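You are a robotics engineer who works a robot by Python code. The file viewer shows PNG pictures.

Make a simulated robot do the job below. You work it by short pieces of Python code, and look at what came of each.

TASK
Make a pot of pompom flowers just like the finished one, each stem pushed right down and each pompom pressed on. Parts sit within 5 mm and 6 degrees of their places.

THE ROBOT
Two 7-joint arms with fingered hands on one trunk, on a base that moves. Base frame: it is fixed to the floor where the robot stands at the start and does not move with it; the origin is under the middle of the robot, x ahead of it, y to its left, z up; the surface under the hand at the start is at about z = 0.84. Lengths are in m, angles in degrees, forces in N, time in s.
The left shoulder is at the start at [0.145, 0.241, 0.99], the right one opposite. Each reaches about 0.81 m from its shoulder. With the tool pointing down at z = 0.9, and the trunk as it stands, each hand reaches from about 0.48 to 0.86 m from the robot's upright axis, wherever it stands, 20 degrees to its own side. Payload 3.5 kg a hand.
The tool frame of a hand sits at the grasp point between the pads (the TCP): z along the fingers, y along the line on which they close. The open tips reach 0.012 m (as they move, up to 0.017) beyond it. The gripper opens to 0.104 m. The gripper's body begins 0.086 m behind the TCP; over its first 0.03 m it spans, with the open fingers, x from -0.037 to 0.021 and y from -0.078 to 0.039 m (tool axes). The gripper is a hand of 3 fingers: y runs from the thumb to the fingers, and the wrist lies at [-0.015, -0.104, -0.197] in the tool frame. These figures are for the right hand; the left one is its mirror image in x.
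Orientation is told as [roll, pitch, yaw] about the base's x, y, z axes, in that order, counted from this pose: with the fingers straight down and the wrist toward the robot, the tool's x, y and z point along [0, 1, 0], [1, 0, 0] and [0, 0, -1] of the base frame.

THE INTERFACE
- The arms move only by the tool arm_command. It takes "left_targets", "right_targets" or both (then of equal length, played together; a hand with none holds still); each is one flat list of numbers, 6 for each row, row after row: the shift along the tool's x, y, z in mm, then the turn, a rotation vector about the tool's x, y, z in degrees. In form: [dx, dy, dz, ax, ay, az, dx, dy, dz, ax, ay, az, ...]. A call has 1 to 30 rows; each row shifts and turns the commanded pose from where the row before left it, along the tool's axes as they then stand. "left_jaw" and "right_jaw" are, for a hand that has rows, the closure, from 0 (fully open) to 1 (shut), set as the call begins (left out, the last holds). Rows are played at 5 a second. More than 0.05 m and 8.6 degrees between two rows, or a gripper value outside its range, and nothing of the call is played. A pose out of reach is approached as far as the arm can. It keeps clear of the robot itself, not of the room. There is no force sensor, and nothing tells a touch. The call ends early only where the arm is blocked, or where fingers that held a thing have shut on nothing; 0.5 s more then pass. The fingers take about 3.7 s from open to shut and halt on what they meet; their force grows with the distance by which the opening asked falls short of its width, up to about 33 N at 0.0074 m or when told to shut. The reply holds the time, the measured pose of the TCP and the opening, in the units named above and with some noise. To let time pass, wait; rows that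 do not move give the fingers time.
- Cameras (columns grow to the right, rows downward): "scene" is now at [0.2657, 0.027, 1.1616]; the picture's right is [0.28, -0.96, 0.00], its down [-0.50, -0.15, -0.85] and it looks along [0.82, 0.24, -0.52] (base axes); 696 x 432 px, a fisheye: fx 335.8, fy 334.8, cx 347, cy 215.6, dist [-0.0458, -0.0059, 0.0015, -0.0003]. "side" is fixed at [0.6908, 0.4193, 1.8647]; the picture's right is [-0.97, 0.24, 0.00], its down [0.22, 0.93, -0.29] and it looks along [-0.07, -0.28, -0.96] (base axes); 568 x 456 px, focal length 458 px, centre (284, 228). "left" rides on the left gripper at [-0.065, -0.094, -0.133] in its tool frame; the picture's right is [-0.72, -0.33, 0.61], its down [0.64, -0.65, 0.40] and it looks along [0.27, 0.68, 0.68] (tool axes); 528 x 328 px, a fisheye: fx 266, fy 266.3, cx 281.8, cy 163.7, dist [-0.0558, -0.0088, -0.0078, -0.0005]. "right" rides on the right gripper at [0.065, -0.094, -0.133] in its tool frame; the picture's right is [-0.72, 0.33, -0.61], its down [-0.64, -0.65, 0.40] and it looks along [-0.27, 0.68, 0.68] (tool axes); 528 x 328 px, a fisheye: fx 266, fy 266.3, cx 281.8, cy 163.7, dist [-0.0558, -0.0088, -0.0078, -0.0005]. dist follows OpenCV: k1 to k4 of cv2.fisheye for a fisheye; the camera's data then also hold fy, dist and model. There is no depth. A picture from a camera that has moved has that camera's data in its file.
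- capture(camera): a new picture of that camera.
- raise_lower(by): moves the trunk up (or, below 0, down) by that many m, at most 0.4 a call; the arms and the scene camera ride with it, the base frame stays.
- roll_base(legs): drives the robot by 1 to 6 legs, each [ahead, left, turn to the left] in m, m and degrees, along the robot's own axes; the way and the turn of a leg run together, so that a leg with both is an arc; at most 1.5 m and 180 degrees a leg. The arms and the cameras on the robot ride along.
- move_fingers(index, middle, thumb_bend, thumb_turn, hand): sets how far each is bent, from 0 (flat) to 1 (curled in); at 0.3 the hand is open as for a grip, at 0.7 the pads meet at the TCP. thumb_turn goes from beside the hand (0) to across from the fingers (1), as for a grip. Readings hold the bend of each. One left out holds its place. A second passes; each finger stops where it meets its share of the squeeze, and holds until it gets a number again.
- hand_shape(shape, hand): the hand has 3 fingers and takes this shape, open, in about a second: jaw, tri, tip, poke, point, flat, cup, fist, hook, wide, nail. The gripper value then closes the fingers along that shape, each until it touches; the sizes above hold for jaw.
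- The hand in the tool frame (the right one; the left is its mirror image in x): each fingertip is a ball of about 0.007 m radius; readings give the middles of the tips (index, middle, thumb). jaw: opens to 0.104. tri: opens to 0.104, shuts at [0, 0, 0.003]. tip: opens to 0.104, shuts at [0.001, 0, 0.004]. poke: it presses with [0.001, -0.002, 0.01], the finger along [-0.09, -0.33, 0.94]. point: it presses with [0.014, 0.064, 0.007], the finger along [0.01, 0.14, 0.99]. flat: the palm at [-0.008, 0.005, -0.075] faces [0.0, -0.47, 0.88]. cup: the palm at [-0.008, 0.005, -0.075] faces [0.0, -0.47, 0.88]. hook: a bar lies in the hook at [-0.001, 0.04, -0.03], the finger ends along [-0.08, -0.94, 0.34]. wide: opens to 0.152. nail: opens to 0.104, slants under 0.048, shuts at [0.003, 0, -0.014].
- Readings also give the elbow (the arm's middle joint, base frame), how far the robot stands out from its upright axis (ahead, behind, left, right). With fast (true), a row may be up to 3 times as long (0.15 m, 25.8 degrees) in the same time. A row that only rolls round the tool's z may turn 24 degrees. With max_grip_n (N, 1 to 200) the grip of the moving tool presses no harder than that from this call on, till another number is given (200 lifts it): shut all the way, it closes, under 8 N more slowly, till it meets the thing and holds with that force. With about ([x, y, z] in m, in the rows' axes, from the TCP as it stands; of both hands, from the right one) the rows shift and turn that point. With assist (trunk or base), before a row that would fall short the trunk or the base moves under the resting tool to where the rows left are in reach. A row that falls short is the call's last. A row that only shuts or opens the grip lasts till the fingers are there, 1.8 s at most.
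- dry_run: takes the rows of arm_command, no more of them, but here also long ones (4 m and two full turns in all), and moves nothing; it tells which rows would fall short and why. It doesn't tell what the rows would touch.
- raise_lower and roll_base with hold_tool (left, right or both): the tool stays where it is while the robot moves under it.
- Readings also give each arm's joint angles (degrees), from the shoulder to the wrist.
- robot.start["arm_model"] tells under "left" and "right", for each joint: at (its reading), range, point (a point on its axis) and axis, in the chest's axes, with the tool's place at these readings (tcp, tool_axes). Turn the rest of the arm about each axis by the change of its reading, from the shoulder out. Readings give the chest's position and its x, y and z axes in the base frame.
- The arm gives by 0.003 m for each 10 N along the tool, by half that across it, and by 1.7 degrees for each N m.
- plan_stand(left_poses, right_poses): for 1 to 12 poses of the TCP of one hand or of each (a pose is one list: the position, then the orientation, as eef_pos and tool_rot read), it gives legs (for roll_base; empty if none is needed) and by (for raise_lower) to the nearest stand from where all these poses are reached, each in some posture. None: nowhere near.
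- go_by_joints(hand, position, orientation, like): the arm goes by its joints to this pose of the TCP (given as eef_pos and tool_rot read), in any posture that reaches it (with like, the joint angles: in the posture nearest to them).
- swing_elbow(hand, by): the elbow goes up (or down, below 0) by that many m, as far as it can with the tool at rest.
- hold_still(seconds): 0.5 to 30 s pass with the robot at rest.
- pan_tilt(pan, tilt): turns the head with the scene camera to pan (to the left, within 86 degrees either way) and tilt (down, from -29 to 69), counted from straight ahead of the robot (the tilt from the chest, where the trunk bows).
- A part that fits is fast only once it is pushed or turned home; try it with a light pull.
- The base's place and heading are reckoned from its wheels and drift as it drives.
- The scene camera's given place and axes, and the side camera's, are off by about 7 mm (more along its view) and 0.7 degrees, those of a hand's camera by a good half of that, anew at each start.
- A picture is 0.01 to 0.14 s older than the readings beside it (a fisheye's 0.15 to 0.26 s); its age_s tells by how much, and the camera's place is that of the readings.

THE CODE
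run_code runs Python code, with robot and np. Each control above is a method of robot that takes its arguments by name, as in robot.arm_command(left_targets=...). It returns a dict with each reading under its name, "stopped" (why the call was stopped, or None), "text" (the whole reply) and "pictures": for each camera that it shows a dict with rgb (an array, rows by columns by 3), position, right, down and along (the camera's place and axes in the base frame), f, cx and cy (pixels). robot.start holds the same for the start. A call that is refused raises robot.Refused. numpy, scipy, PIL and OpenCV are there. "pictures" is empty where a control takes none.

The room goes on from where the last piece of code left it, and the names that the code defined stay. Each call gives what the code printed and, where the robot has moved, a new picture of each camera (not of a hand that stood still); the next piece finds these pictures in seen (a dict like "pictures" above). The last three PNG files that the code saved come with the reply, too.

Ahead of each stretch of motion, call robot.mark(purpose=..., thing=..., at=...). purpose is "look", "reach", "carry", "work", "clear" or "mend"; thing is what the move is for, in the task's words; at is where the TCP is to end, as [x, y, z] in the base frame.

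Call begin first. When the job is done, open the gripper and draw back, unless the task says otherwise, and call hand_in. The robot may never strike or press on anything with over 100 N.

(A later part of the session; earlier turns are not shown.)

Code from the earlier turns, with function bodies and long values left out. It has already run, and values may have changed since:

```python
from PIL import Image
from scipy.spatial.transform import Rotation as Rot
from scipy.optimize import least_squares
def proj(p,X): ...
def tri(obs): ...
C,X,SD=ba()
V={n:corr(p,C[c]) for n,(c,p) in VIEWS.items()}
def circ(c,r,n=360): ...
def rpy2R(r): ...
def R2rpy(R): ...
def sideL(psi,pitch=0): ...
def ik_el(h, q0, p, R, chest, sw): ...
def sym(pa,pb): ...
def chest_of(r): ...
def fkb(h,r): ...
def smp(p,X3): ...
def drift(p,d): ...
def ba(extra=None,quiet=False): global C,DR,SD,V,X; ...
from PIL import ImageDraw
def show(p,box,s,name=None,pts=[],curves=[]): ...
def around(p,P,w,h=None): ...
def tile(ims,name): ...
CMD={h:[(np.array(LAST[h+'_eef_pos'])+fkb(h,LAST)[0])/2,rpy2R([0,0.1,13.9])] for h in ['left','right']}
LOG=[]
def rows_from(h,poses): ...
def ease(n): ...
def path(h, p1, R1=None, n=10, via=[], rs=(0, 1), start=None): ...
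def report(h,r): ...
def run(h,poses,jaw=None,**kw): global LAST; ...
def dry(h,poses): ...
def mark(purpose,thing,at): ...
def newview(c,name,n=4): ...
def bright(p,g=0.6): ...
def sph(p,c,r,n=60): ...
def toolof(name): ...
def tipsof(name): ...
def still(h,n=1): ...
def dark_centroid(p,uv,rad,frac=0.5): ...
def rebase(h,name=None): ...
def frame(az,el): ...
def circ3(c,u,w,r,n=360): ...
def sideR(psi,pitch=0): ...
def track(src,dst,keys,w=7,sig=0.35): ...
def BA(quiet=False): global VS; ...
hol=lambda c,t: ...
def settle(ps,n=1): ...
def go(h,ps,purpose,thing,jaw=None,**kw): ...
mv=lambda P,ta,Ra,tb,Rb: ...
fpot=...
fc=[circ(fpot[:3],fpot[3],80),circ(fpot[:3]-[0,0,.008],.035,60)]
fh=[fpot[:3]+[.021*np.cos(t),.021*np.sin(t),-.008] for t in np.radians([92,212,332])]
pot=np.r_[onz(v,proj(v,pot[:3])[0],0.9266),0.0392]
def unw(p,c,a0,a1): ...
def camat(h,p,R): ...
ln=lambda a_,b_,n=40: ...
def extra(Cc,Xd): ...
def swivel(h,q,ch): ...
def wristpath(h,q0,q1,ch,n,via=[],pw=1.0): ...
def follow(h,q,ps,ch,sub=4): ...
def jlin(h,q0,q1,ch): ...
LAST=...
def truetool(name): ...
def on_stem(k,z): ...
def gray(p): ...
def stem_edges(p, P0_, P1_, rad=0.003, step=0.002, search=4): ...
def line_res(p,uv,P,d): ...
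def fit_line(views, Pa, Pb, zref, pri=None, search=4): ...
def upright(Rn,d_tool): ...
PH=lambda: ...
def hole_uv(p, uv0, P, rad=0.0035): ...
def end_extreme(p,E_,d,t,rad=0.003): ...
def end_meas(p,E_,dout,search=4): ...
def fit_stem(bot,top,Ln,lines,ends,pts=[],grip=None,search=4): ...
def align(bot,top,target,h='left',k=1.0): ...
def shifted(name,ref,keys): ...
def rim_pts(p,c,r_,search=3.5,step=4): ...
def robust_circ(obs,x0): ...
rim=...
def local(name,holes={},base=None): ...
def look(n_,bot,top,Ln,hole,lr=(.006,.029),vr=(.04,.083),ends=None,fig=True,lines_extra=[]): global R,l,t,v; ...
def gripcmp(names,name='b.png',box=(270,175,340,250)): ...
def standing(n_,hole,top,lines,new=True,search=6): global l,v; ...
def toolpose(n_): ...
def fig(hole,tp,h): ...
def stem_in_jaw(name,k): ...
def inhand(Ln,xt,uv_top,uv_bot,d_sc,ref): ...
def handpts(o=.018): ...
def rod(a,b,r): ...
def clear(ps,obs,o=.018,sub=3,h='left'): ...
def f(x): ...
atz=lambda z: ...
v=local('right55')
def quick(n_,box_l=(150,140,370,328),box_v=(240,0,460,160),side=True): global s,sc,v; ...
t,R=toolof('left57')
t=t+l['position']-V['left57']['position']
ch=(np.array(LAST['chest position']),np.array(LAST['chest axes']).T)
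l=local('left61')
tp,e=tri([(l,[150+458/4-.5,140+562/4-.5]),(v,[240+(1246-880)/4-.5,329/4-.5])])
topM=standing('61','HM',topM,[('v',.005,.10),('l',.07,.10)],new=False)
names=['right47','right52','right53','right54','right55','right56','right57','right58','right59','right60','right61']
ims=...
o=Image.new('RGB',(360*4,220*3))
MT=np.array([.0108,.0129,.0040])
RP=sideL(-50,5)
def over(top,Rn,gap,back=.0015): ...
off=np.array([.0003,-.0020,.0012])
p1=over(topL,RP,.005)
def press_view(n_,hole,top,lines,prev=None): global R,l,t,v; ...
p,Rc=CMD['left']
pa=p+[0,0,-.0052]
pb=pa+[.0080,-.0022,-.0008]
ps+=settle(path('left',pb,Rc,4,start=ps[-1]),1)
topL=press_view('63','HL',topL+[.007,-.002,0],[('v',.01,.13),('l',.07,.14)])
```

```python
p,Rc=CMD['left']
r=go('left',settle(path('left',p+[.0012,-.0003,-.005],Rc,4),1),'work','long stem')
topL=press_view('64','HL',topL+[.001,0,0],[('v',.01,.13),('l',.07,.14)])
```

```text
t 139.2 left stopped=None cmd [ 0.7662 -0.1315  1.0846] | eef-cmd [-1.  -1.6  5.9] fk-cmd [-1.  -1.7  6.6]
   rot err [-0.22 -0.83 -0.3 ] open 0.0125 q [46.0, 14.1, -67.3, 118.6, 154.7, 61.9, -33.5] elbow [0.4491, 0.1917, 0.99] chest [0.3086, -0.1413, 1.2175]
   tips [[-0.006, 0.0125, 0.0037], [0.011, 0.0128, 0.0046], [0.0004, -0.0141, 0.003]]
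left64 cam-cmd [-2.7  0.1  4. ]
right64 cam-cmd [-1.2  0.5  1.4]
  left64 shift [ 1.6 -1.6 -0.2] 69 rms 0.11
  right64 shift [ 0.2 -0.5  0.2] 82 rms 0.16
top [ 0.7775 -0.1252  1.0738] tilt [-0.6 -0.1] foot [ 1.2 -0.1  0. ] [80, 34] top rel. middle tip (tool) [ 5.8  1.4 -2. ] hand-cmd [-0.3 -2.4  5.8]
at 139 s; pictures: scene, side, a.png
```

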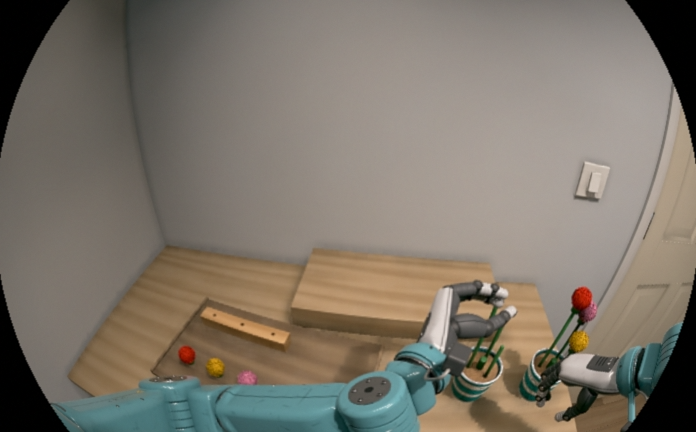

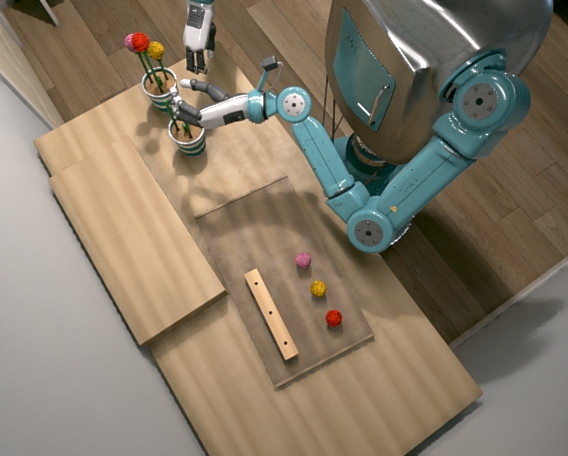

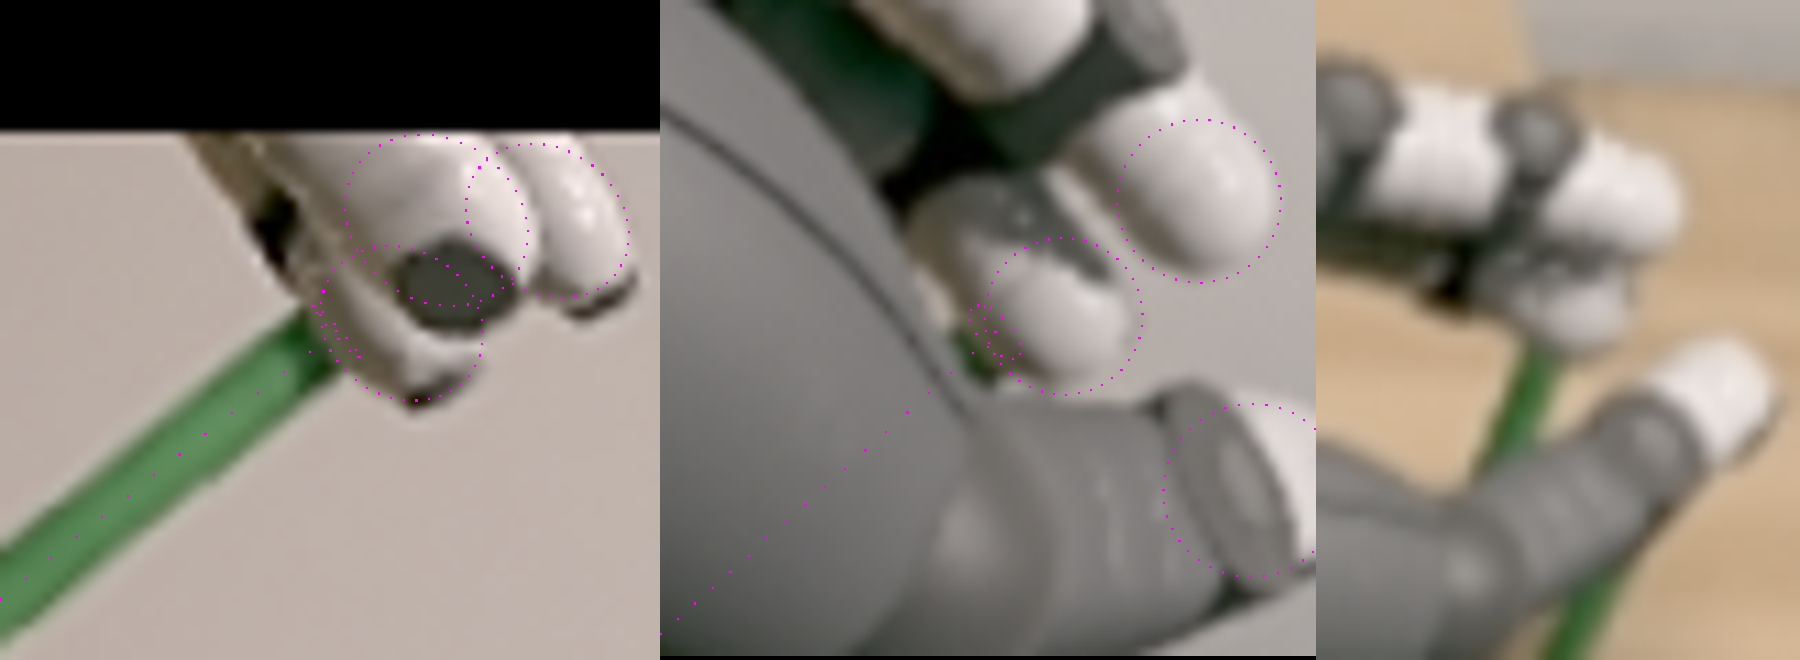

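```python
for h,c,r in LOG:
    e=(np.array(r[h+'_eef_pos'])-c[0])*1e3
    print(h,r['clock'],c[0].round(4),np.round(R2rpy(c[1]),0),'err',e.round(1),'rot',np.degrees(Rot.from_matrix(rpy2R(r[h+'_tool_rot'])@c[1].T).as_rotvec()).round(1),r[h+'_opening'],r['chest position'],r['stopped'])
print(list(V.keys())); print(pot,fpot,rim, fc if 'fc' in globals() else None, fh)
```

```text
, 'right28', 'left29', 'right29', 'left30', 'right30', 'left31', 'right31', 'left32', 'right32', 'side32', 'left33', 'right33', 'left34', 'right34', 'side34', 'left35', 'right35', 'side35', 'left36', 'side36', 'left37', 'side37', 'left38', 'side38', 'left39', 'side39', 'left40', 'side40', 'left41', 'side41', 'scene41', 'left42', 'right42', 'left43', 'right43', 'left44', 'right44', 'scene45', 'side45', 'left45', 'right45', 'left46', 'right46', 'left47', 'right47', 'left48', 'side48', 'left49', 'side49', 'left50', 'side50', 'scene50', 'left51', 'scene51', 'left52', 'right52', 'left53', 'right53', 'left54', 'right54', 'side54', 'scene54', 'left55', 'right55', 'side55', 'scene55', 'left56', 'right56', 'side56', 'scene56', 'left57', 'right57', 'side57', 'scene57', 'left58', 'right58', 'left59', 'right59', 'left60', 'right60', 'left61', 'right61', 'left62', 'right62', 'side62', 'scene62', 'left63', 'right63', 'side63', 'scene63', 'left64', 'right64', 'side64', 'scene64']
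[ 0.78503648 -0.14553478  0.9266      0.0392    ] [ 0.82842601 -0.27978472  0.92679733  0.03928228] [ 0.78454286 -0.14548365  0.92785629  0.03928333] [array([[ 0.86770829, -0.27978472,  0.92679733],
       [ 0.86758719, -0.27670267,  0.92679733],
       [ 0.86722466, -0.27363962,  0.92679733],
       [ 0.86662292, -0.27061446,  0.92679733],
       [ 0.86578568, -0.26764583,  0.92679733],
       [ 0.8647181 , -0.26475205,  0.92679733],
       [ 0.86342678, -0.26195094,  0.92679733],
       [ 0.86191966, -0.25925979,  0.92679733],
       [ 0.86020604, -0.25669518,  0.92679733],
       [ 0.85829649, -0.25427292,  0.92679733],
       [ 0.85620278, -0.25200796,  0.92679733],
       [ 0.85393781, -0.24991424,  0.92679733],
       [ 0.85151555, -0.24800469,  0.92679733],
       [ 0.84895094, -0.24629107,  0.92679733],
       [ 0.84625979, -0.24478396,  0.92679733],
       [ 0.84345869, -0.24349263,  0.92679733],
       [ 0.8405649 , -0.24242506,  0.92679733],
       [ 0.83759628, -0.24158782,  0.92679733],
       [ 0.83457111, -0.24098607,  0.92679733],
       [ 0.83150806, -0.24062354,  0.92679733],
       [ 0.82842601, -0.24050244,  0.92679733],
       [ 0.82534396, -0.24062354,  0.92679733],
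       [ 0.82228091, -0.24098607,  0.92679733],
       [ 0.81925575, -0.24158782,  0.92679733],
       [ 0.81628712, -0.24242506,  0.92679733],
       [ 0.81339333, -0.24349263,  0.92679733],
       [ 0.81059223, -0.24478396,  0.92679733],
       [ 0.80790108, -0.24629107,  0.92679733],
       [ 0.80533647, -0.24800469,  0.92679733],
       [ 0.80291421, -0.24991424,  0.92679733],
       [ 0.80064925, -0.25200796,  0.92679733],
       [ 0.79855553, -0.25427292,  0.92679733],
       [ 0.79664598, -0.25669518,  0.92679733],
       [ 0.79493236, -0.25925979,  0.92679733],
       [ 0.79342524, -0.26195094,  0.92679733],
       [ 0.79213392, -0.26475205,  0.92679733],
       [ 0.79106634, -0.26764583,  0.92679733],
       [ 0.79022911, -0.27061446,  0.92679733],
       [ 0.78962736, -0.27363962,  0.92679733],
       [ 0.78926483, -0.27670267,  0.92679733],
       [ 0.78914373, -0.27978472,  0.92679733],
       [ 0.78926483, -0.28286677,  0.92679733],
       [ 0.78962736, -0.28592983,  0.92679733],
       [ 0.79022911, -0.28895499,  0.92679733],
       [ 0.79106634, -0.29192361,  0.92679733],
       [ 0.79213392, -0.2948174 ,  0.92679733],
       [ 0.79342524, -0.2976185 ,  0.92679733],
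       [ 0.79493236, -0.30030966,  0.92679733],
       [ 0.79664598, -0.30287427,  0.92679733],
       [ 0.79855553, -0.30529652,  0.92679733],
       [ 0.80064925, -0.30756149,  0.92679733],
       [ 0.80291421, -0.3096552 ,  0.92679733],
       [ 0.80533647, -0.31156475,  0.92679733],
       [ 0.80790108, -0.31327837,  0.92679733],
       [ 0.81059223, -0.31478549,  0.92679733],
       [ 0.81339333, -0.31607682,  0.92679733],
       [ 0.81628712, -0.31714439,  0.92679733],
       [ 0.81925575, -0.31798163,  0.92679733],
       [ 0.82228091, -0.31858337,  0.92679733],
       [ 0.82534396, -0.31894591,  0.92679733],
       [ 0.82842601, -0.319067  ,  0.92679733],
       [ 0.83150806, -0.31894591,  0.92679733],
       [ 0.83457111, -0.31858337,  0.92679733],
       [ 0.83759628, -0.31798163,  0.92679733],
       [ 0.8405649 , -0.31714439,  0.92679733],
       [ 0.84345869, -0.31607682,  0.92679733],
       [ 0.84625979, -0.31478549,  0.92679733],
       [ 0.84895094, -0.31327837,  0.92679733],
       [ 0.85151555, -0.31156475,  0.92679733],
       [ 0.85393781, -0.3096552 ,  0.92679733],
       [ 0.85620278, -0.30756149,  0.92679733],
       [ 0.85829649, -0.30529652,  0.92679733],
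       [ 0.86020604, -0.30287427,  0.92679733],
       [ 0.86191966, -0.30030966,  0.92679733],
       [ 0.86342678, -0.2976185 ,  0.92679733],
       [ 0.8647181 , -0.2948174 ,  0.92679733],
       [ 0.86578568, -0.29192361,  0.92679733],
       [ 0.86662292, -0.28895499,  0.92679733],
       [ 0.86722466, -0.28592983,  0.92679733],
       [ 0.86758719, -0.28286677,  0.92679733]]), array([[ 0.86342601, -0.27978472,  0.91879733],
       [ 0.86323428, -0.27612623,  0.91879733],
       [ 0.86266118, -0.27250781,  0.91879733],
       [ 0.86171299, -0.26896913,  0.91879733],
       [ 0.8604001 , -0.26554894,  0.91879733],
       [ 0.8587369 , -0.26228472,  0.91879733],
       [ 0.85674161, -0.25921224,  0.91879733],
       [ 0.85443608, -0.25636515,  0.91879733],
       [ 0.85184558, -0.25377465,  0.91879733],
       [ 0.84899849, -0.25146913,  0.91879733],
       [ 0.84592601, -0.24947383,  0.91879733],
       [ 0.84266179, -0.24781063,  0.91879733],
       [ 0.83924161, -0.24649774,  0.91879733],
       [ 0.83570292, -0.24554956,  0.91879733],
       [ 0.83208451, -0.24497646,  0.91879733],
       [ 0.82842601, -0.24478472,  0.91879733],
       [ 0.82476751, -0.24497646,  0.91879733],
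       [ 0.8211491 , -0.24554956,  0.91879733],
       [ 0.81761042, -0.24649774,  0.91879733],
       [ 0.81419023, -0.24781063,  0.91879733],
       [ 0.81092601, -0.24947383,  0.91879733],
       [ 0.80785353, -0.25146913,  0.91879733],
       [ 0.80500644, -0.25377465,  0.91879733],
       [ 0.80241594, -0.25636515,  0.91879733],
       [ 0.80011042, -0.25921224,  0.91879733],
       [ 0.79811512, -0.26228472,  0.91879733],
       [ 0.79645192, -0.26554894,  0.91879733],
       [ 0.79513903, -0.26896913,  0.91879733],
       [ 0.79419084, -0.27250781,  0.91879733],
       [ 0.79361774, -0.27612623,  0.91879733],
       [ 0.79342601, -0.27978472,  0.91879733],
       [ 0.79361774, -0.28344322,  0.91879733],
       [ 0.79419084, -0.28706163,  0.91879733],
       [ 0.79513903, -0.29060032,  0.91879733],
       [ 0.79645192, -0.29402051,  0.91879733],
       [ 0.79811512, -0.29728472,  0.91879733],
       [ 0.80011042, -0.30035721,  0.91879733],
       [ 0.80241594, -0.30320429,  0.91879733],
       [ 0.80500644, -0.30579479,  0.91879733],
       [ 0.80785353, -0.30810032,  0.91879733],
       [ 0.81092601, -0.31009561,  0.91879733],
       [ 0.81419023, -0.31175881,  0.91879733],
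       [ 0.81761042, -0.3130717 ,  0.91879733],
       [ 0.8211491 , -0.31401989,  0.91879733],
       [ 0.82476751, -0.31459299,  0.91879733],
       [ 0.82842601, -0.31478472,  0.91879733],
       [ 0.83208451, -0.31459299,  0.91879733],
       [ 0.83570292, -0.31401989,  0.91879733],
       [ 0.83924161, -0.3130717 ,  0.91879733],
       [ 0.84266179, -0.31175881,  0.91879733],
       [ 0.84592601, -0.31009561,  0.91879733],
       [ 0.84899849, -0.30810032,  0.91879733],
       [ 0.85184558, -0.30579479,  0.91879733],
       [ 0.85443608, -0.30320429,  0.91879733],
       [ 0.85674161, -0.30035721,  0.91879733],
       [ 0.8587369 , -0.29728472,  0.91879733],
       [ 0.8604001 , -0.29402051,  0.91879733],
       [ 0.86171299, -0.29060032,  0.91879733],
       [ 0.86266118, -0.28706163,  0.91879733],
       [ 0.86323428, -0.28344322,  0.91879733]])] [array([ 0.82769312, -0.25879752,  0.91879733]), array([ 0.810617  , -0.29091303,  0.91879733]), array([ 0.84696791, -0.28964363,  0.91879733])]
at 139 s; pictures: none, as the robot has not moved
```

```python
for h,c,r in LOG[:36]:
    e=(np.array(r[h+'_eef_pos'])-c[0])*1e3
    print(h[0],r['clock'],c[0].round(4),np.round(R2rpy(c[1]),0),'err',e.round(1),'rot',np.degrees(Rot.from_matrix(rpy2R(r[h+'_tool_rot'])@c[1].T).as_rotvec()).round(1),r[h+'_opening'],r['chest position'],r['stopped'])
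print(list(V.keys())[:60])
```

```text
r 9.8 [0.6609 0.1006 0.94  ] [ 0.  0. 74.] err [-0.1  0.4 -0.7] rot [-0.3 -0.2  0. ] 0.0335 [0.3086, -0.1409, 1.2162] None
r 11.2 [0.6641 0.0988 0.8955] [-0.  0. 74.] err [-0.9  1.   0.5] rot [0.2 0.2 0. ] 0.0276 [0.3087, -0.1409, 1.2157] None
r 12.9 [0.6641 0.0988 0.8955] [-0.  0. 74.] err [-0.8  1.1  0.4] rot [0.2 0.  0. ] 0.0071 [0.3086, -0.1409, 1.2157] None
r 15.2 [ 0.7876 -0.1337  0.99  ] [ 0.  0. 41.] err [-78.2 148.6  21.1] rot [ 0.9 -0.1 16.7] 0.0 [0.3085, -0.1413, 1.2167] stopped in row 10 (right hand): the held thing left the tool; the commanded pose is now the measured one
r 19.4 [0.6915 0.0457 0.9126] [48.  0. 37.] err [-0.6 -0.8 -0.4] rot [ 0.2 -0.1 -0.3] 0.0903 [0.31, -0.1404, 1.2175] None
r 20.7 [0.6879 0.0505 0.8845] [48.  0. 37.] err [-0.8  0.5  1.2] rot [ 0.1 -0.  -0.3] 0.0829 [0.31, -0.1405, 1.2175] None
r 22.6 [0.6879 0.0505 0.8845] [48.  0. 37.] err [-0.9  1.2  1.5] rot [ 0.1 -0.  -0.3] 0.0627 [0.31, -0.1405, 1.2175] None
r 23.2 [0.6879 0.0505 0.8845] [48.  0. 37.] err [-0.9  1.2  1.3] rot [ 0.1 -0.  -0.3] 0.062 [0.31, -0.1405, 1.2175] None
r 24.4 [0.6879 0.0505 0.9095] [48.  0. 37.] err [0.2 0.7 1.1] rot [ 0.1 -0.  -0.3] 0.062 [0.31, -0.1404, 1.2175] None
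r 29.5 [ 0.794  -0.1316  0.9606] [-36.  -0.   8.] err [1.5 0.5 0.5] rot [ 0.1  0.1 -0. ] 0.062 [0.3087, -0.1412, 1.2182] None
r 30.9 [ 0.7927 -0.1319  0.9418] [-36.  -0.   8.] err [-0.3  2.2  3. ] rot [ 0.  -0.2  0.1] 0.0626 [0.3084, -0.1411, 1.2183] None
r 32.9 [ 0.7927 -0.1319  0.9418] [-36.  -0.   8.] err [-0.4  1.4  0.7] rot [ 0.1  0.1 -0. ] 0.0763 [0.3086, -0.1411, 1.2182] None
r 39.2 [ 0.7914 -0.1341  0.9225] [-0.  0. 35.] err [-0.3  0.4 11. ] rot [ 0.2 -0.2 -0.1] 0.0258 [0.3071, -0.1419, 1.2198] None
r 40.9 [ 0.7914 -0.1341  0.944 ] [-0.  0. 35.] err [0.8 0.4 0.8] rot [ 0.1 -0.1 -0.2] 0.0267 [0.3093, -0.1409, 1.2176] None
r 43.2 [ 0.7853 -0.1433  0.923 ] [-0.  0. 35.] err [0.5 2.3 9.8] rot [ 0.3 -0.2 -0.1] 0.0261 [0.3082, -0.1411, 1.2184] None
r 46.5 [ 0.708 -0.277  0.97 ] [ 0.  0. 56.] err [-0.8 -0.3  1.2] rot [-0.   0.1 -0.2] 0.0253 [0.3093, -0.141, 1.2158] None
l 53.5 [0.6886 0.2347 0.948 ] [-90.   0.  85.] err [1.3 0.  0.6] rot [ 0.   0.1 -0.1] 0.0212 [0.31, -0.1403, 1.2179] None
l 54.8 [0.7033 0.2338 0.9493] [-90.   0.  85.] err [-0.5  0.3 -0.4] rot [0.  0.1 0. ] 0.0159 [0.3099, -0.1403, 1.2179] None
l 56.3 [0.7033 0.2338 0.9493] [-90.   0.  85.] err [-0.7  0.3 -0.1] rot [0.  0.1 0. ] 0.0016 [0.3099, -0.1403, 1.2179] None
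l 56.7 [0.7033 0.2338 0.9493] [-90.   0.  85.] err [-0.6  0.2 -0.2] rot [-0.1  0.1 -0. ] 0.0014 [0.3099, -0.1403, 1.2179] None
l 57.9 [0.7033 0.2338 0.9633] [-90.   0.  85.] err [-0.2 -1.7  0.4] rot [-0.1  0.1 -0.1] 0.0013 [0.31, -0.1403, 1.2179] None
l 59.3 [0.7033 0.2338 0.9893] [-90.   0.  85.] err [0.6 1.1 0.5] rot [-0.1  0.1 -0. ] 0.0013 [0.3084, -0.1405, 1.2165] None
l 63.6 [ 0.7694 -0.1572  1.032 ] [-93.   1.  40.] err [-0.3  0.6  0.3] rot [0.1 0.  0. ] 0.0014 [0.309, -0.1405, 1.2173] None
l 65.0 [ 0.77   -0.1582  1.017 ] [-90.   3.  40.] err [-1.   0.2  0.1] rot [ 0.  -0.2  0.1] 0.0012 [0.3088, -0.1405, 1.2173] None
l 66.0 [ 0.7701 -0.1571  1.0197] [-89.   1.  40.] err [-1.9 -0.4 -0.8] rot [-0.1 -0.2 -0. ] 0.0013 [0.309, -0.1405, 1.2173] None
l 66.9 [ 0.769  -0.1547  1.0205] [-89.   3.  40.] err [ 0.6 -0.3 -0.7] rot [-0.  -0.3 -0. ] 0.0013 [0.309, -0.1405, 1.2173] None
l 67.7 [ 0.766  -0.1546  1.0213] [-89.   3.  40.] err [ 0.4 -0.8 -0.8] rot [-0.  -0.2 -0. ] 0.0013 [0.309, -0.1405, 1.2173] None
l 68.8 [ 0.7658 -0.1551  1.0158] [-89.   3.  40.] err [0.3 1.  0.4] rot [-0.  -0.  -0.1] 0.0013 [0.309, -0.1404, 1.2173] None
l 70.5 [ 0.7666 -0.1555  1.0018] [-89.   3.  40.] err [ 1.   0.8 -0.7] rot [-0.  -0.  -0.1] 0.0036 [0.309, -0.1405, 1.2171] None
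l 72.0 [ 0.769  -0.1552  0.9878] [-89.   3.  40.] err [-0.1 -0.6  0.7] rot [-0.1 -0.1 -0.1] 0.003 [0.3088, -0.1405, 1.2172] None
l 73.3 [ 0.769  -0.1548  0.9838] [-89.   3.  40.] err [-0.6  0.3 -1.1] rot [ 0.  -0.2  0.2] 0.0 [0.309, -0.1405, 1.2171] stopped in row 4 (left hand): the held thing left the tool; the commanded pose is now the measured one
l 74.8 [ 0.7684 -0.155   0.9823] [-89.   3.  40.] err [0.  0.5 0.4] rot [-0.1  0.1 -0.3] 0.0142 [0.309, -0.1405, 1.2171] None
l 75.9 [ 0.7741 -0.1648  0.9837] [-89.   3.  40.] err [-1.5 -0.4  0.2] rot [-0.1  0.  -0.3] 0.0142 [0.309, -0.1404, 1.2171] None
l 77.0 [ 0.7741 -0.1648  0.9837] [-89.   3.  40.] err [-1.5 -0.2 -0. ] rot [-0.1  0.1 -0.3] 0.0 [0.309, -0.1405, 1.2171] None
l 78.2 [ 0.7711 -0.1586  0.9837] [-89.   3.  40.] err [1.6 0.7 0.4] rot [-0.1  0.1 -0.3] 0.0 [0.309, -0.1406, 1.2171] None
l 79.4 [ 0.7763 -0.1647  0.9837] [-89.   3.  40.] err [ 1.7 -0.7 -0. ] rot [ 0.   0.  -0.1] 0.0 [0.309, -0.1405, 1.2171] None
['scene0', 'side0', 'left0', 'right0', 'scene1', 'left1', 'right1', 'scene2', 'left2', 'right2', 'right3', 'right4', 'right5', 'right6', 'side6', 'scene6', 'right7', 'side7', 'scene7', 'left7', 'right8', 'side8', 'scene8', 'left8', 'right9', 'side9', 'scene9', 'left9', 'right10', 'right11', 'right12', 'right13', 'side13', 'scene13', 'right14', 'right15', 'scene15', 'right16', 'right17', 'side17', 'scene17', 'right18', 'side18', 'right19', 'side19', 'scene19', 'left19', 'left20', 'side20', 'scene20', 'left21', 'side21', 'left22', 'side22', 'left23', 'side23', 'scene23', 'left24', 'side24', 'scene24']
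at 139 s; pictures: none, as the robot has not moved
```

```python
p,Rc=CMD['left']
r=go('left',settle(path('left',p+[.0012,.0003,-.004],Rc,3),1),'work','long stem')
topL=press_view('65','HL',topL,[('v',.01,.13),('l',.07,.14)])
def strip(names,box,s,name='b.png',g=10):
    ims=[]
    for k in names:
        im=show(bright(V[k],.7),box,s); d=ImageDraw.Draw(im)
        for g_ in range(0,1400,g*s): d.line([g_,0,g_,1400],fill=(255,255,0)); d.line([0,g_,1400,g_],fill=(255,255,0))
        ims.append(im)
    tile(ims,name)
strip(['right63','right64','right65'],(360,0,410,40),12)
```

```text
t 140.1 left stopped=None cmd [ 0.7674 -0.1312  1.0806] | eef-cmd [-2.6 -1.9  9.4] fk-cmd [-1.3 -1.   8.6]
   rot err [-0.19 -1.33 -0.41] open 0.0122 q [45.7, 14.3, -67.3, 118.1, 154.0, 61.0, -33.1] elbow [0.4491, 0.1901, 0.9905] chest [0.3081, -0.1413, 1.2176]
   tips [[-0.006, 0.0125, 0.0037], [0.011, 0.0128, 0.0046], [0.0004, -0.0141, 0.003]]
left65 cam-cmd [-3.   0.7  4.7]
right65 cam-cmd [-0.4  1.9  0.3]
  left65 shift [ 1.1 -1.4  0.2] 64 rms 0.09
  right65 shift [-0.5 -1.7  1.2] 82 rms 0.2
top [ 0.7787 -0.1248  1.0738] tilt [-0.2  0.1] foot [ 1.3 -0.1  0. ] [79, 35] top rel. middle tip (tool) [ 4.7  1.3 -1.9] hand-cmd [-0.5 -2.1  8.6]
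at 140 s; pictures: scene, side, a.png, b.png
```

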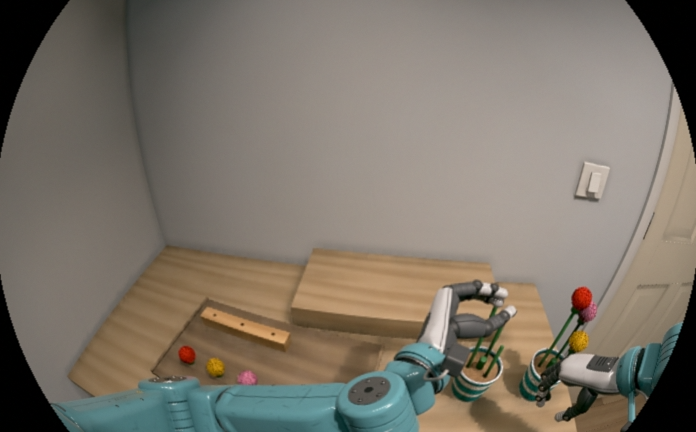

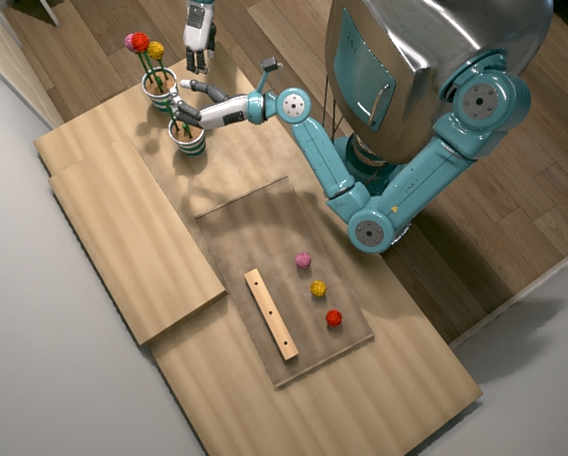

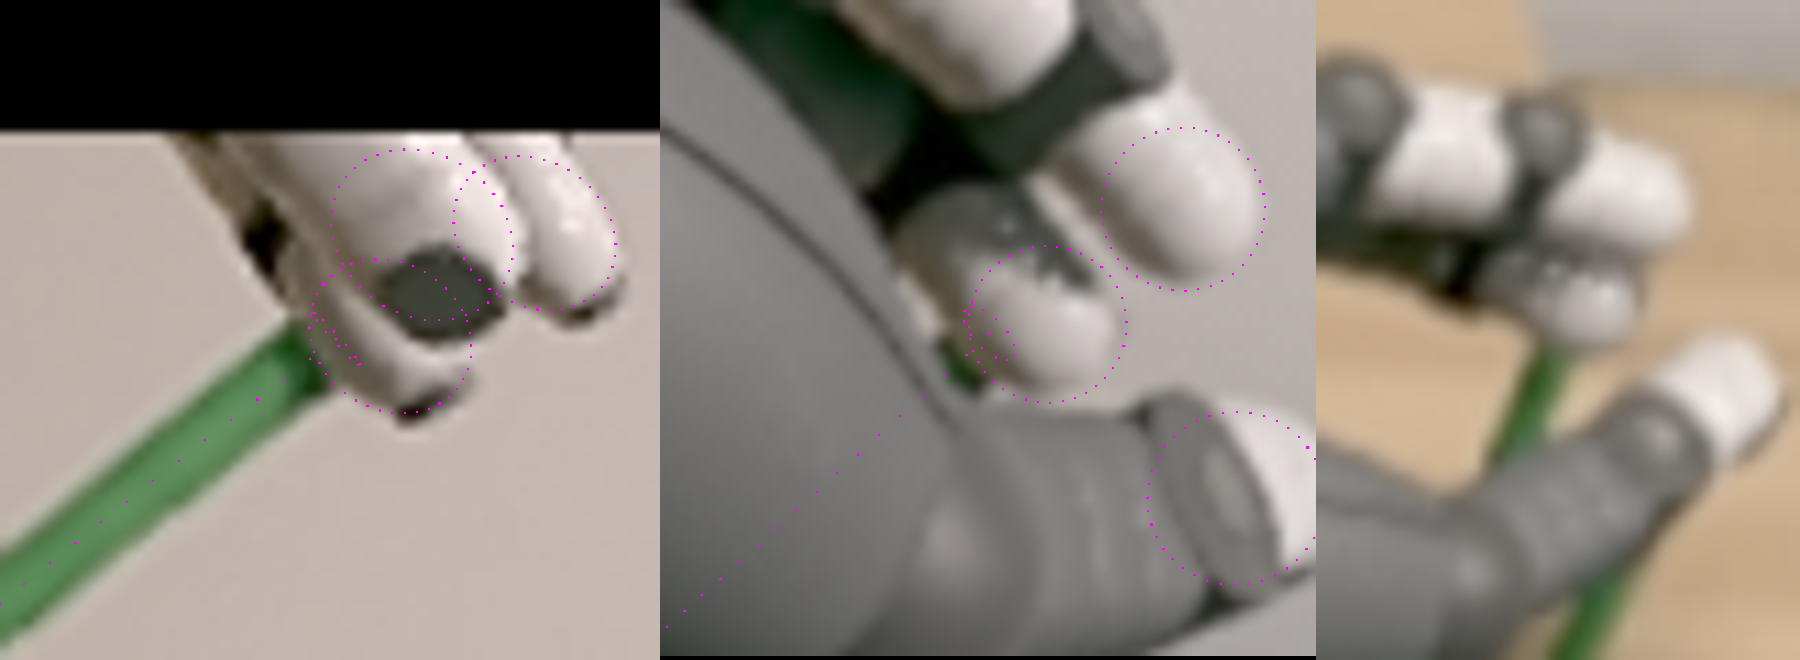

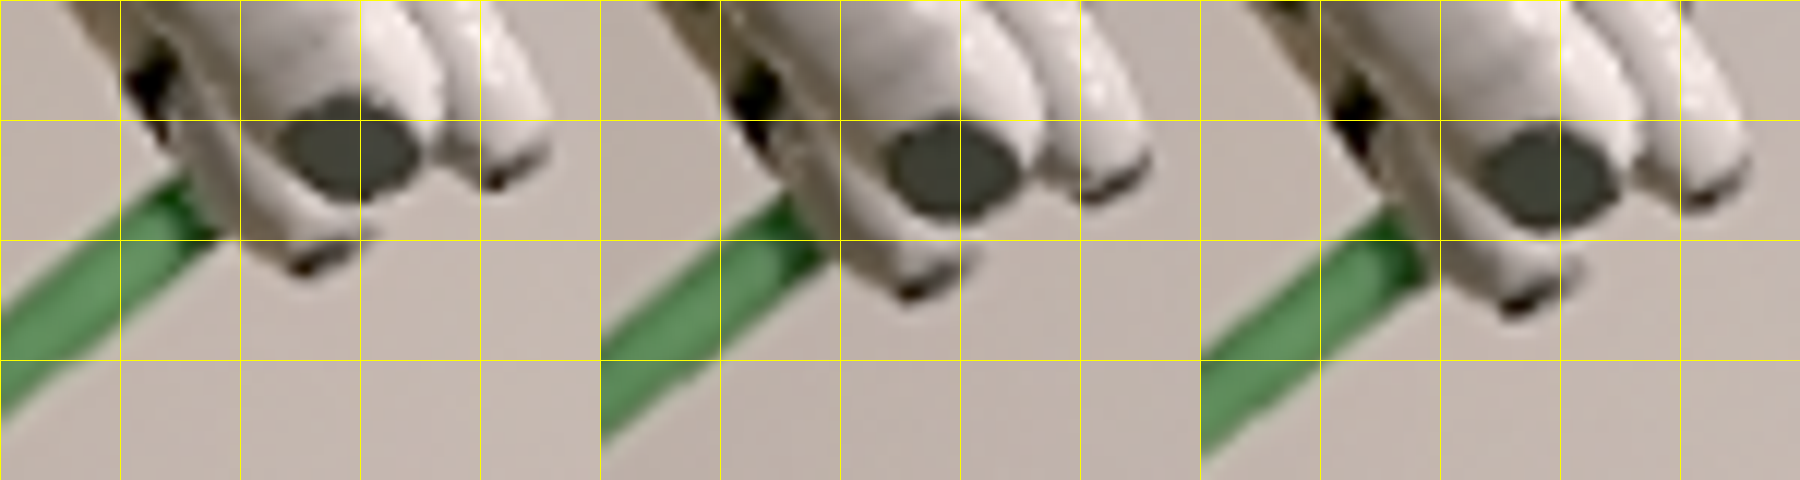

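```python
p,Rc=CMD['left']
r=go('left',settle(path('left',p+[-.0008,0,.015],Rc,4),1),'clear','long stem')
topL=press_view('66','HL',topL,[('v',.01,.13),('l',.07,.14)])
def top_h(top,hole,q):
    top=np.array(top); d=top-X[hole]; d/=np.linalg.norm(d); m=end_meas(q,top,d,4)
    so=least_squares(lambda x:[end_extreme(q,top+d*x[0],d,m[0])-m[1]],[0.],x_scale=.001); tp=top+d*so.x[0]; print('top',tp.round(4),'over plug %.1f'%((tp[2]-X[hole][2])*1e3)); return tp
topL=top_h(topL,'HL',v); top_h([0.7693,-0.1225,1.0738],'HL',local('right62'))
strip(['right62','right65','right66'],(350,0,400,40),12)
```

```text
t 141.5 left stopped=None cmd [ 0.7666 -0.1312  1.0956] | eef-cmd [-1.3 -0.9  1.4] fk-cmd [ 0.7 -1.3  2.4]
   rot err [ 0.06 -0.08 -0.2 ] open 0.0122 q [47.0, 13.7, -66.8, 119.2, 156.7, 63.5, -34.7] elbow [0.454, 0.1882, 0.9922] chest [0.3098, -0.1409, 1.2183]
   tips [[-0.006, 0.0125, 0.0037], [0.0111, 0.0141, 0.0046], [0.0004, -0.0141, 0.003]]
left66 cam-cmd [-1.8 -1.7 -0.1]
right66 cam-cmd [-0.8  2.6  0.5]
  left66 shift [ 1.8 -0.7  0.3] 69 rms 0.1
  right66 shift [ 0.1 -1.9  0.7] 82 rms 0.11
top [ 0.78   -0.1257  1.0738] tilt [ 0.1 -0.2] foot [ 1.6 -0.2  0. ] [80, 33] top rel. middle tip (tool) [11.8  2.6 -0.2] hand-cmd [ 0.2 -3.   1. ]
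top [ 0.78   -0.1257  1.0736] over plug 155.4
  right62 shift [ 0.2 -0.4  0.2] 83 rms 0.13
top [ 0.7693 -0.1225  1.074 ] over plug 155.8
at 142 s; pictures: scene, left, side, a.png, b.png
```

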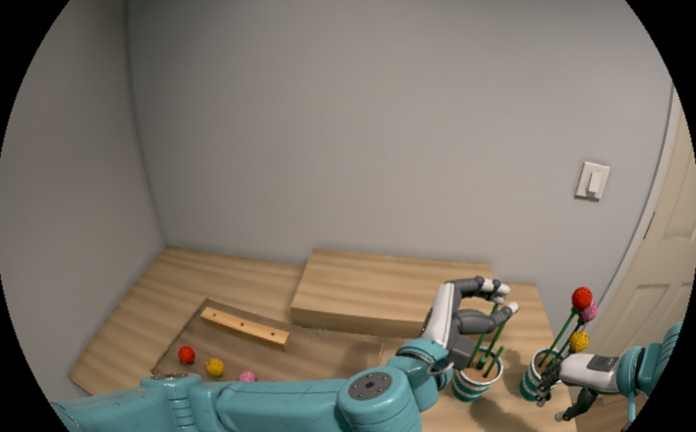

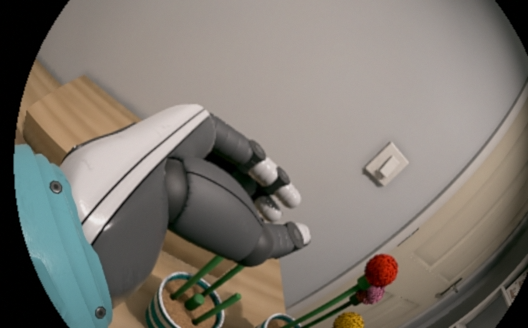

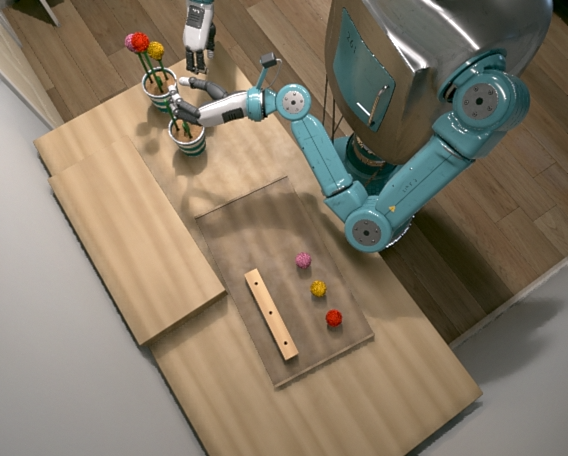

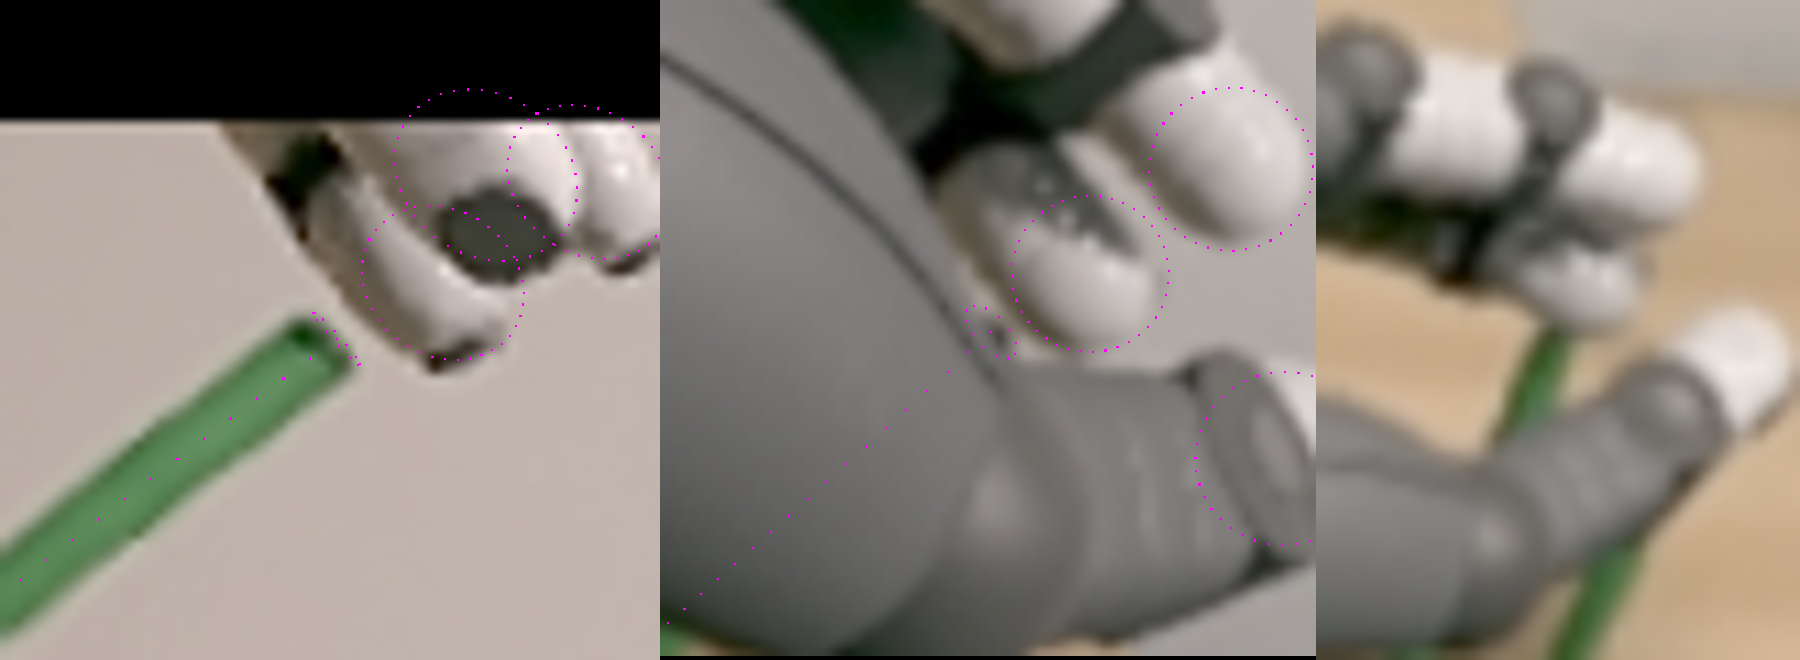

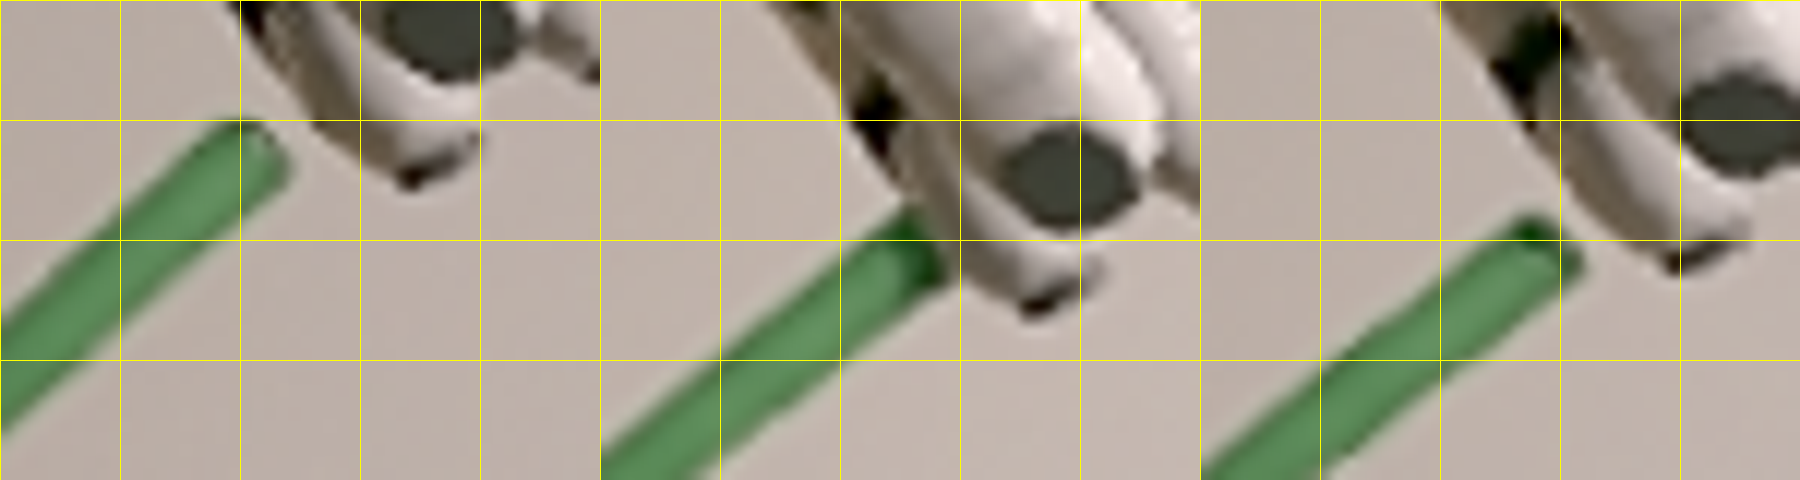

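```python
ims=[]
for k in ['right53','right61','right63','right66']:
    q_=local(k); c_=proj(q_,rim[:3])[0]
    ims.append(show(bright(q_,.6),around(q_,rim[:3]-[0,0,.006],26,30),9,curves=[circ(rim[:3],rim[3],60)]+[circ(X[h_],.0037,16) for h_ in ['HS','HM','HL']]))
tile(ims,'a.png'); ims=[]
for k in ['left58','left61','left63','left66']:
    q_=local(k)
    ims.append(show(bright(q_,.6),around(q_,rim[:3]-[0,0,.006],29,32),8,curves=[circ(rim[:3],rim[3],60)]+[circ(X[h_],.0037,16) for h_ in ['HS','HM','HL']]+[circ(X['peg2'],.007,24)]))
tile(ims,'b.png')
```

```text
right53 shift [ 0.3 -0.5  0. ] 81 rms 0.13
  right61 shift [ 0.2 -0.5  0.1] 79 rms 0.13
  right63 shift [ 0.3 -0.5  0.1] 82 rms 0.13
  right66 shift [ 0.1 -1.9  0.7] 82 rms 0.11
  left58 shift [ 2.2 -0.7  1.1] 69 rms 0.26
  left61 shift [ 1.4 -1.6 -0.9] 77 rms 0.14
  left63 shift [ 0.9 -1.4  0.2] 70 rms 0.11
  left66 shift [ 1.8 -0.7  0.3] 69 rms 0.1
at 142 s; pictures: a.png, b.png
```

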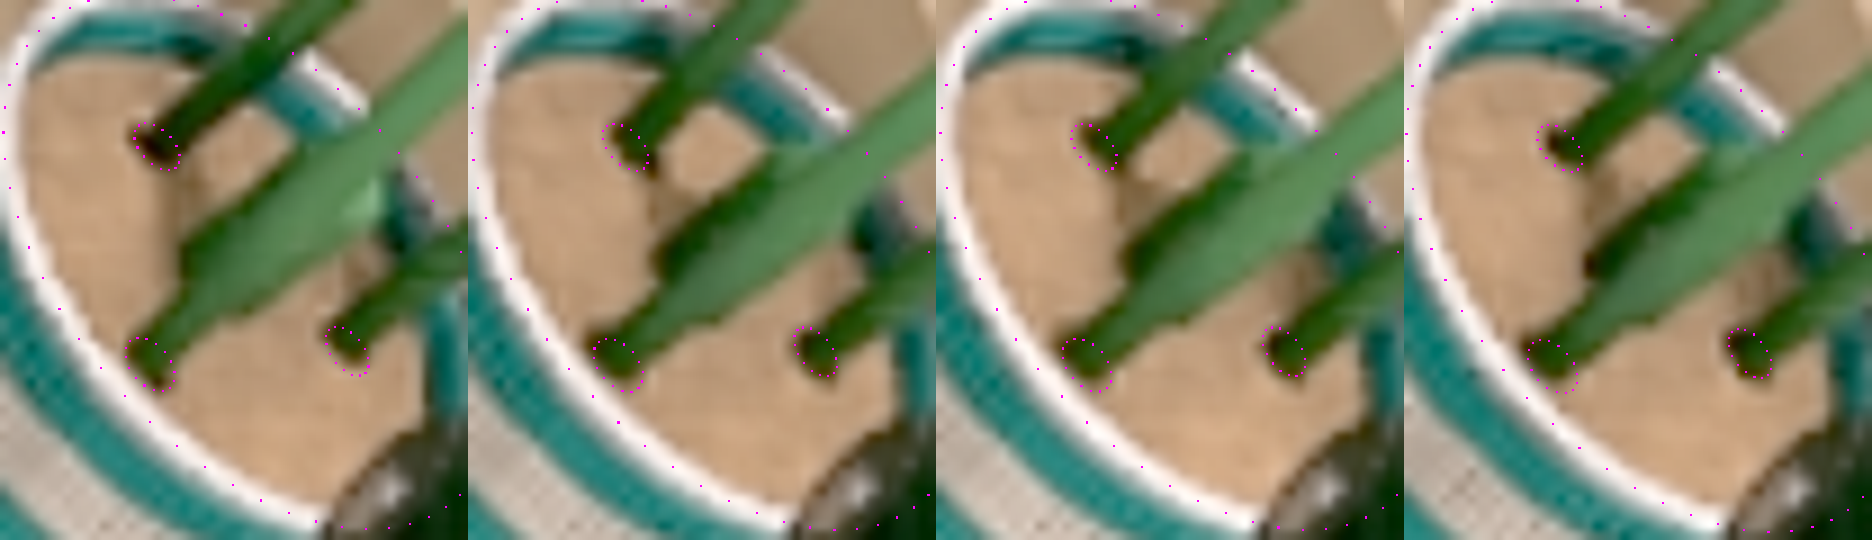

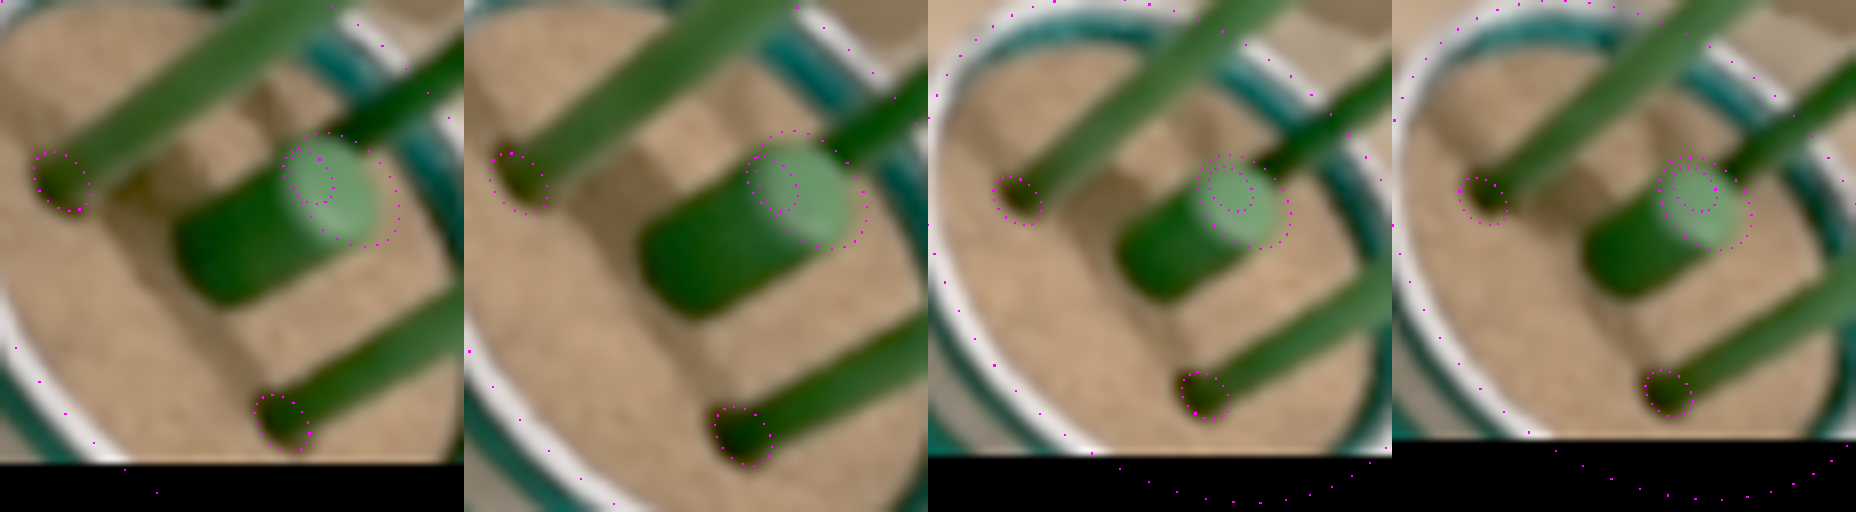

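```python
Q=Rot.from_euler('z',-3.5,degrees=True).as_matrix(); cen=np.mean([X[k] for k in ['HS','HM','HL']],0)
for k in ['HS','HM','HL']: X[k]=cen+Q@(X[k]-cen)
print({k:X[k].round(4) for k in ['HS','HM','HL']})
p,Rc=CMD['left']; off=np.array([.0003,-.0022,.001]); p1=np.r_[topL[:2],1.061]-Rc@[0,-.0005,.0027]-off
ps=settle(path('left',p1,Rc,6,via=[np.r_[p1[:2],p[2]+.003],np.r_[p1[:2],p[2]-.004]]),1)
print(np.array([a for a,b in ps]).round(4),clear(ps,rod(X['HL'],topL-[0,0,.002],.003),o=.015))
r=go('left',ps,'reach','long stem',jaw=0.84)
topL=standing('67','HL',topL,[('v',.04,.13),('l',.08,.14)])
t,R=toolof('left67'); t=t+l['position']-V['left67']['position']; print(((topL-t)@R*1e3).round(1))
quick('67',side=False); strip(['right53','right61','right66'],(222,100,292,175),8,g=100)
```

```text
{'HS': array([ 0.7704, -0.1601,  0.9181]), 'HM': array([ 0.8056, -0.1501,  0.9181]), 'HL': array([ 0.7792, -0.1245,  0.9182])}
[[ 0.7699 -0.1284  1.0962]
 [ 0.7757 -0.1234  1.0938]
 [ 0.778  -0.1214  1.0836]
 [ 0.7784 -0.1211  1.0729]
 [ 0.7784 -0.1211  1.0645]
 [ 0.7784 -0.1211  1.0602]
 [ 0.7784 -0.1211  1.0602]] [2 4 5 3 3 3 3]
t 143.0 left stopped=None cmd [ 0.7784 -0.1211  1.0602] | eef-cmd [-0.5 -1.2  1.6] fk-cmd [-0.4 -1.7  2.2]
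   rot err [ 0.06 -0.08 -0.2 ] open 0.0161 q [43.9, 15.8, -67.0, 114.6, 152.7, 56.4, -30.9] elbow [0.4403, 0.1991, 0.9885] chest [0.3098, -0.141, 1.2183]
   tips [[-0.0054, 0.0147, 0.0044], [0.011, 0.0152, 0.0037], [0.0007, -0.0164, 0.0026]]
left67 cam-cmd [-1.6 -0.6  0.8]
right67 cam-cmd [-0.8  2.6  0.3]
  left67 shift [ 0.5 -1.4  2.3] 64 rms 0.11
  right67 shift [ 0.1 -1.9  0.9] 80 rms 0.1
top [ 0.7807 -0.1257  1.0741] length over plug 155.9 tilt [ 0.4 -0.2] foot [ 0.4 -0.6  0. ] [-0.4  0.6] [59, 29]
[-10.5   1.2   2.7]
left67 cam-cmd [-1.6 -0.6  0.8]
right67 cam-cmd [-0.8  2.6  0.3]
  right67 shift [ 0.1 -1.9  0.9] 80 rms 0.1
at 143 s; pictures: scene, left, side, a.png, b.png
```

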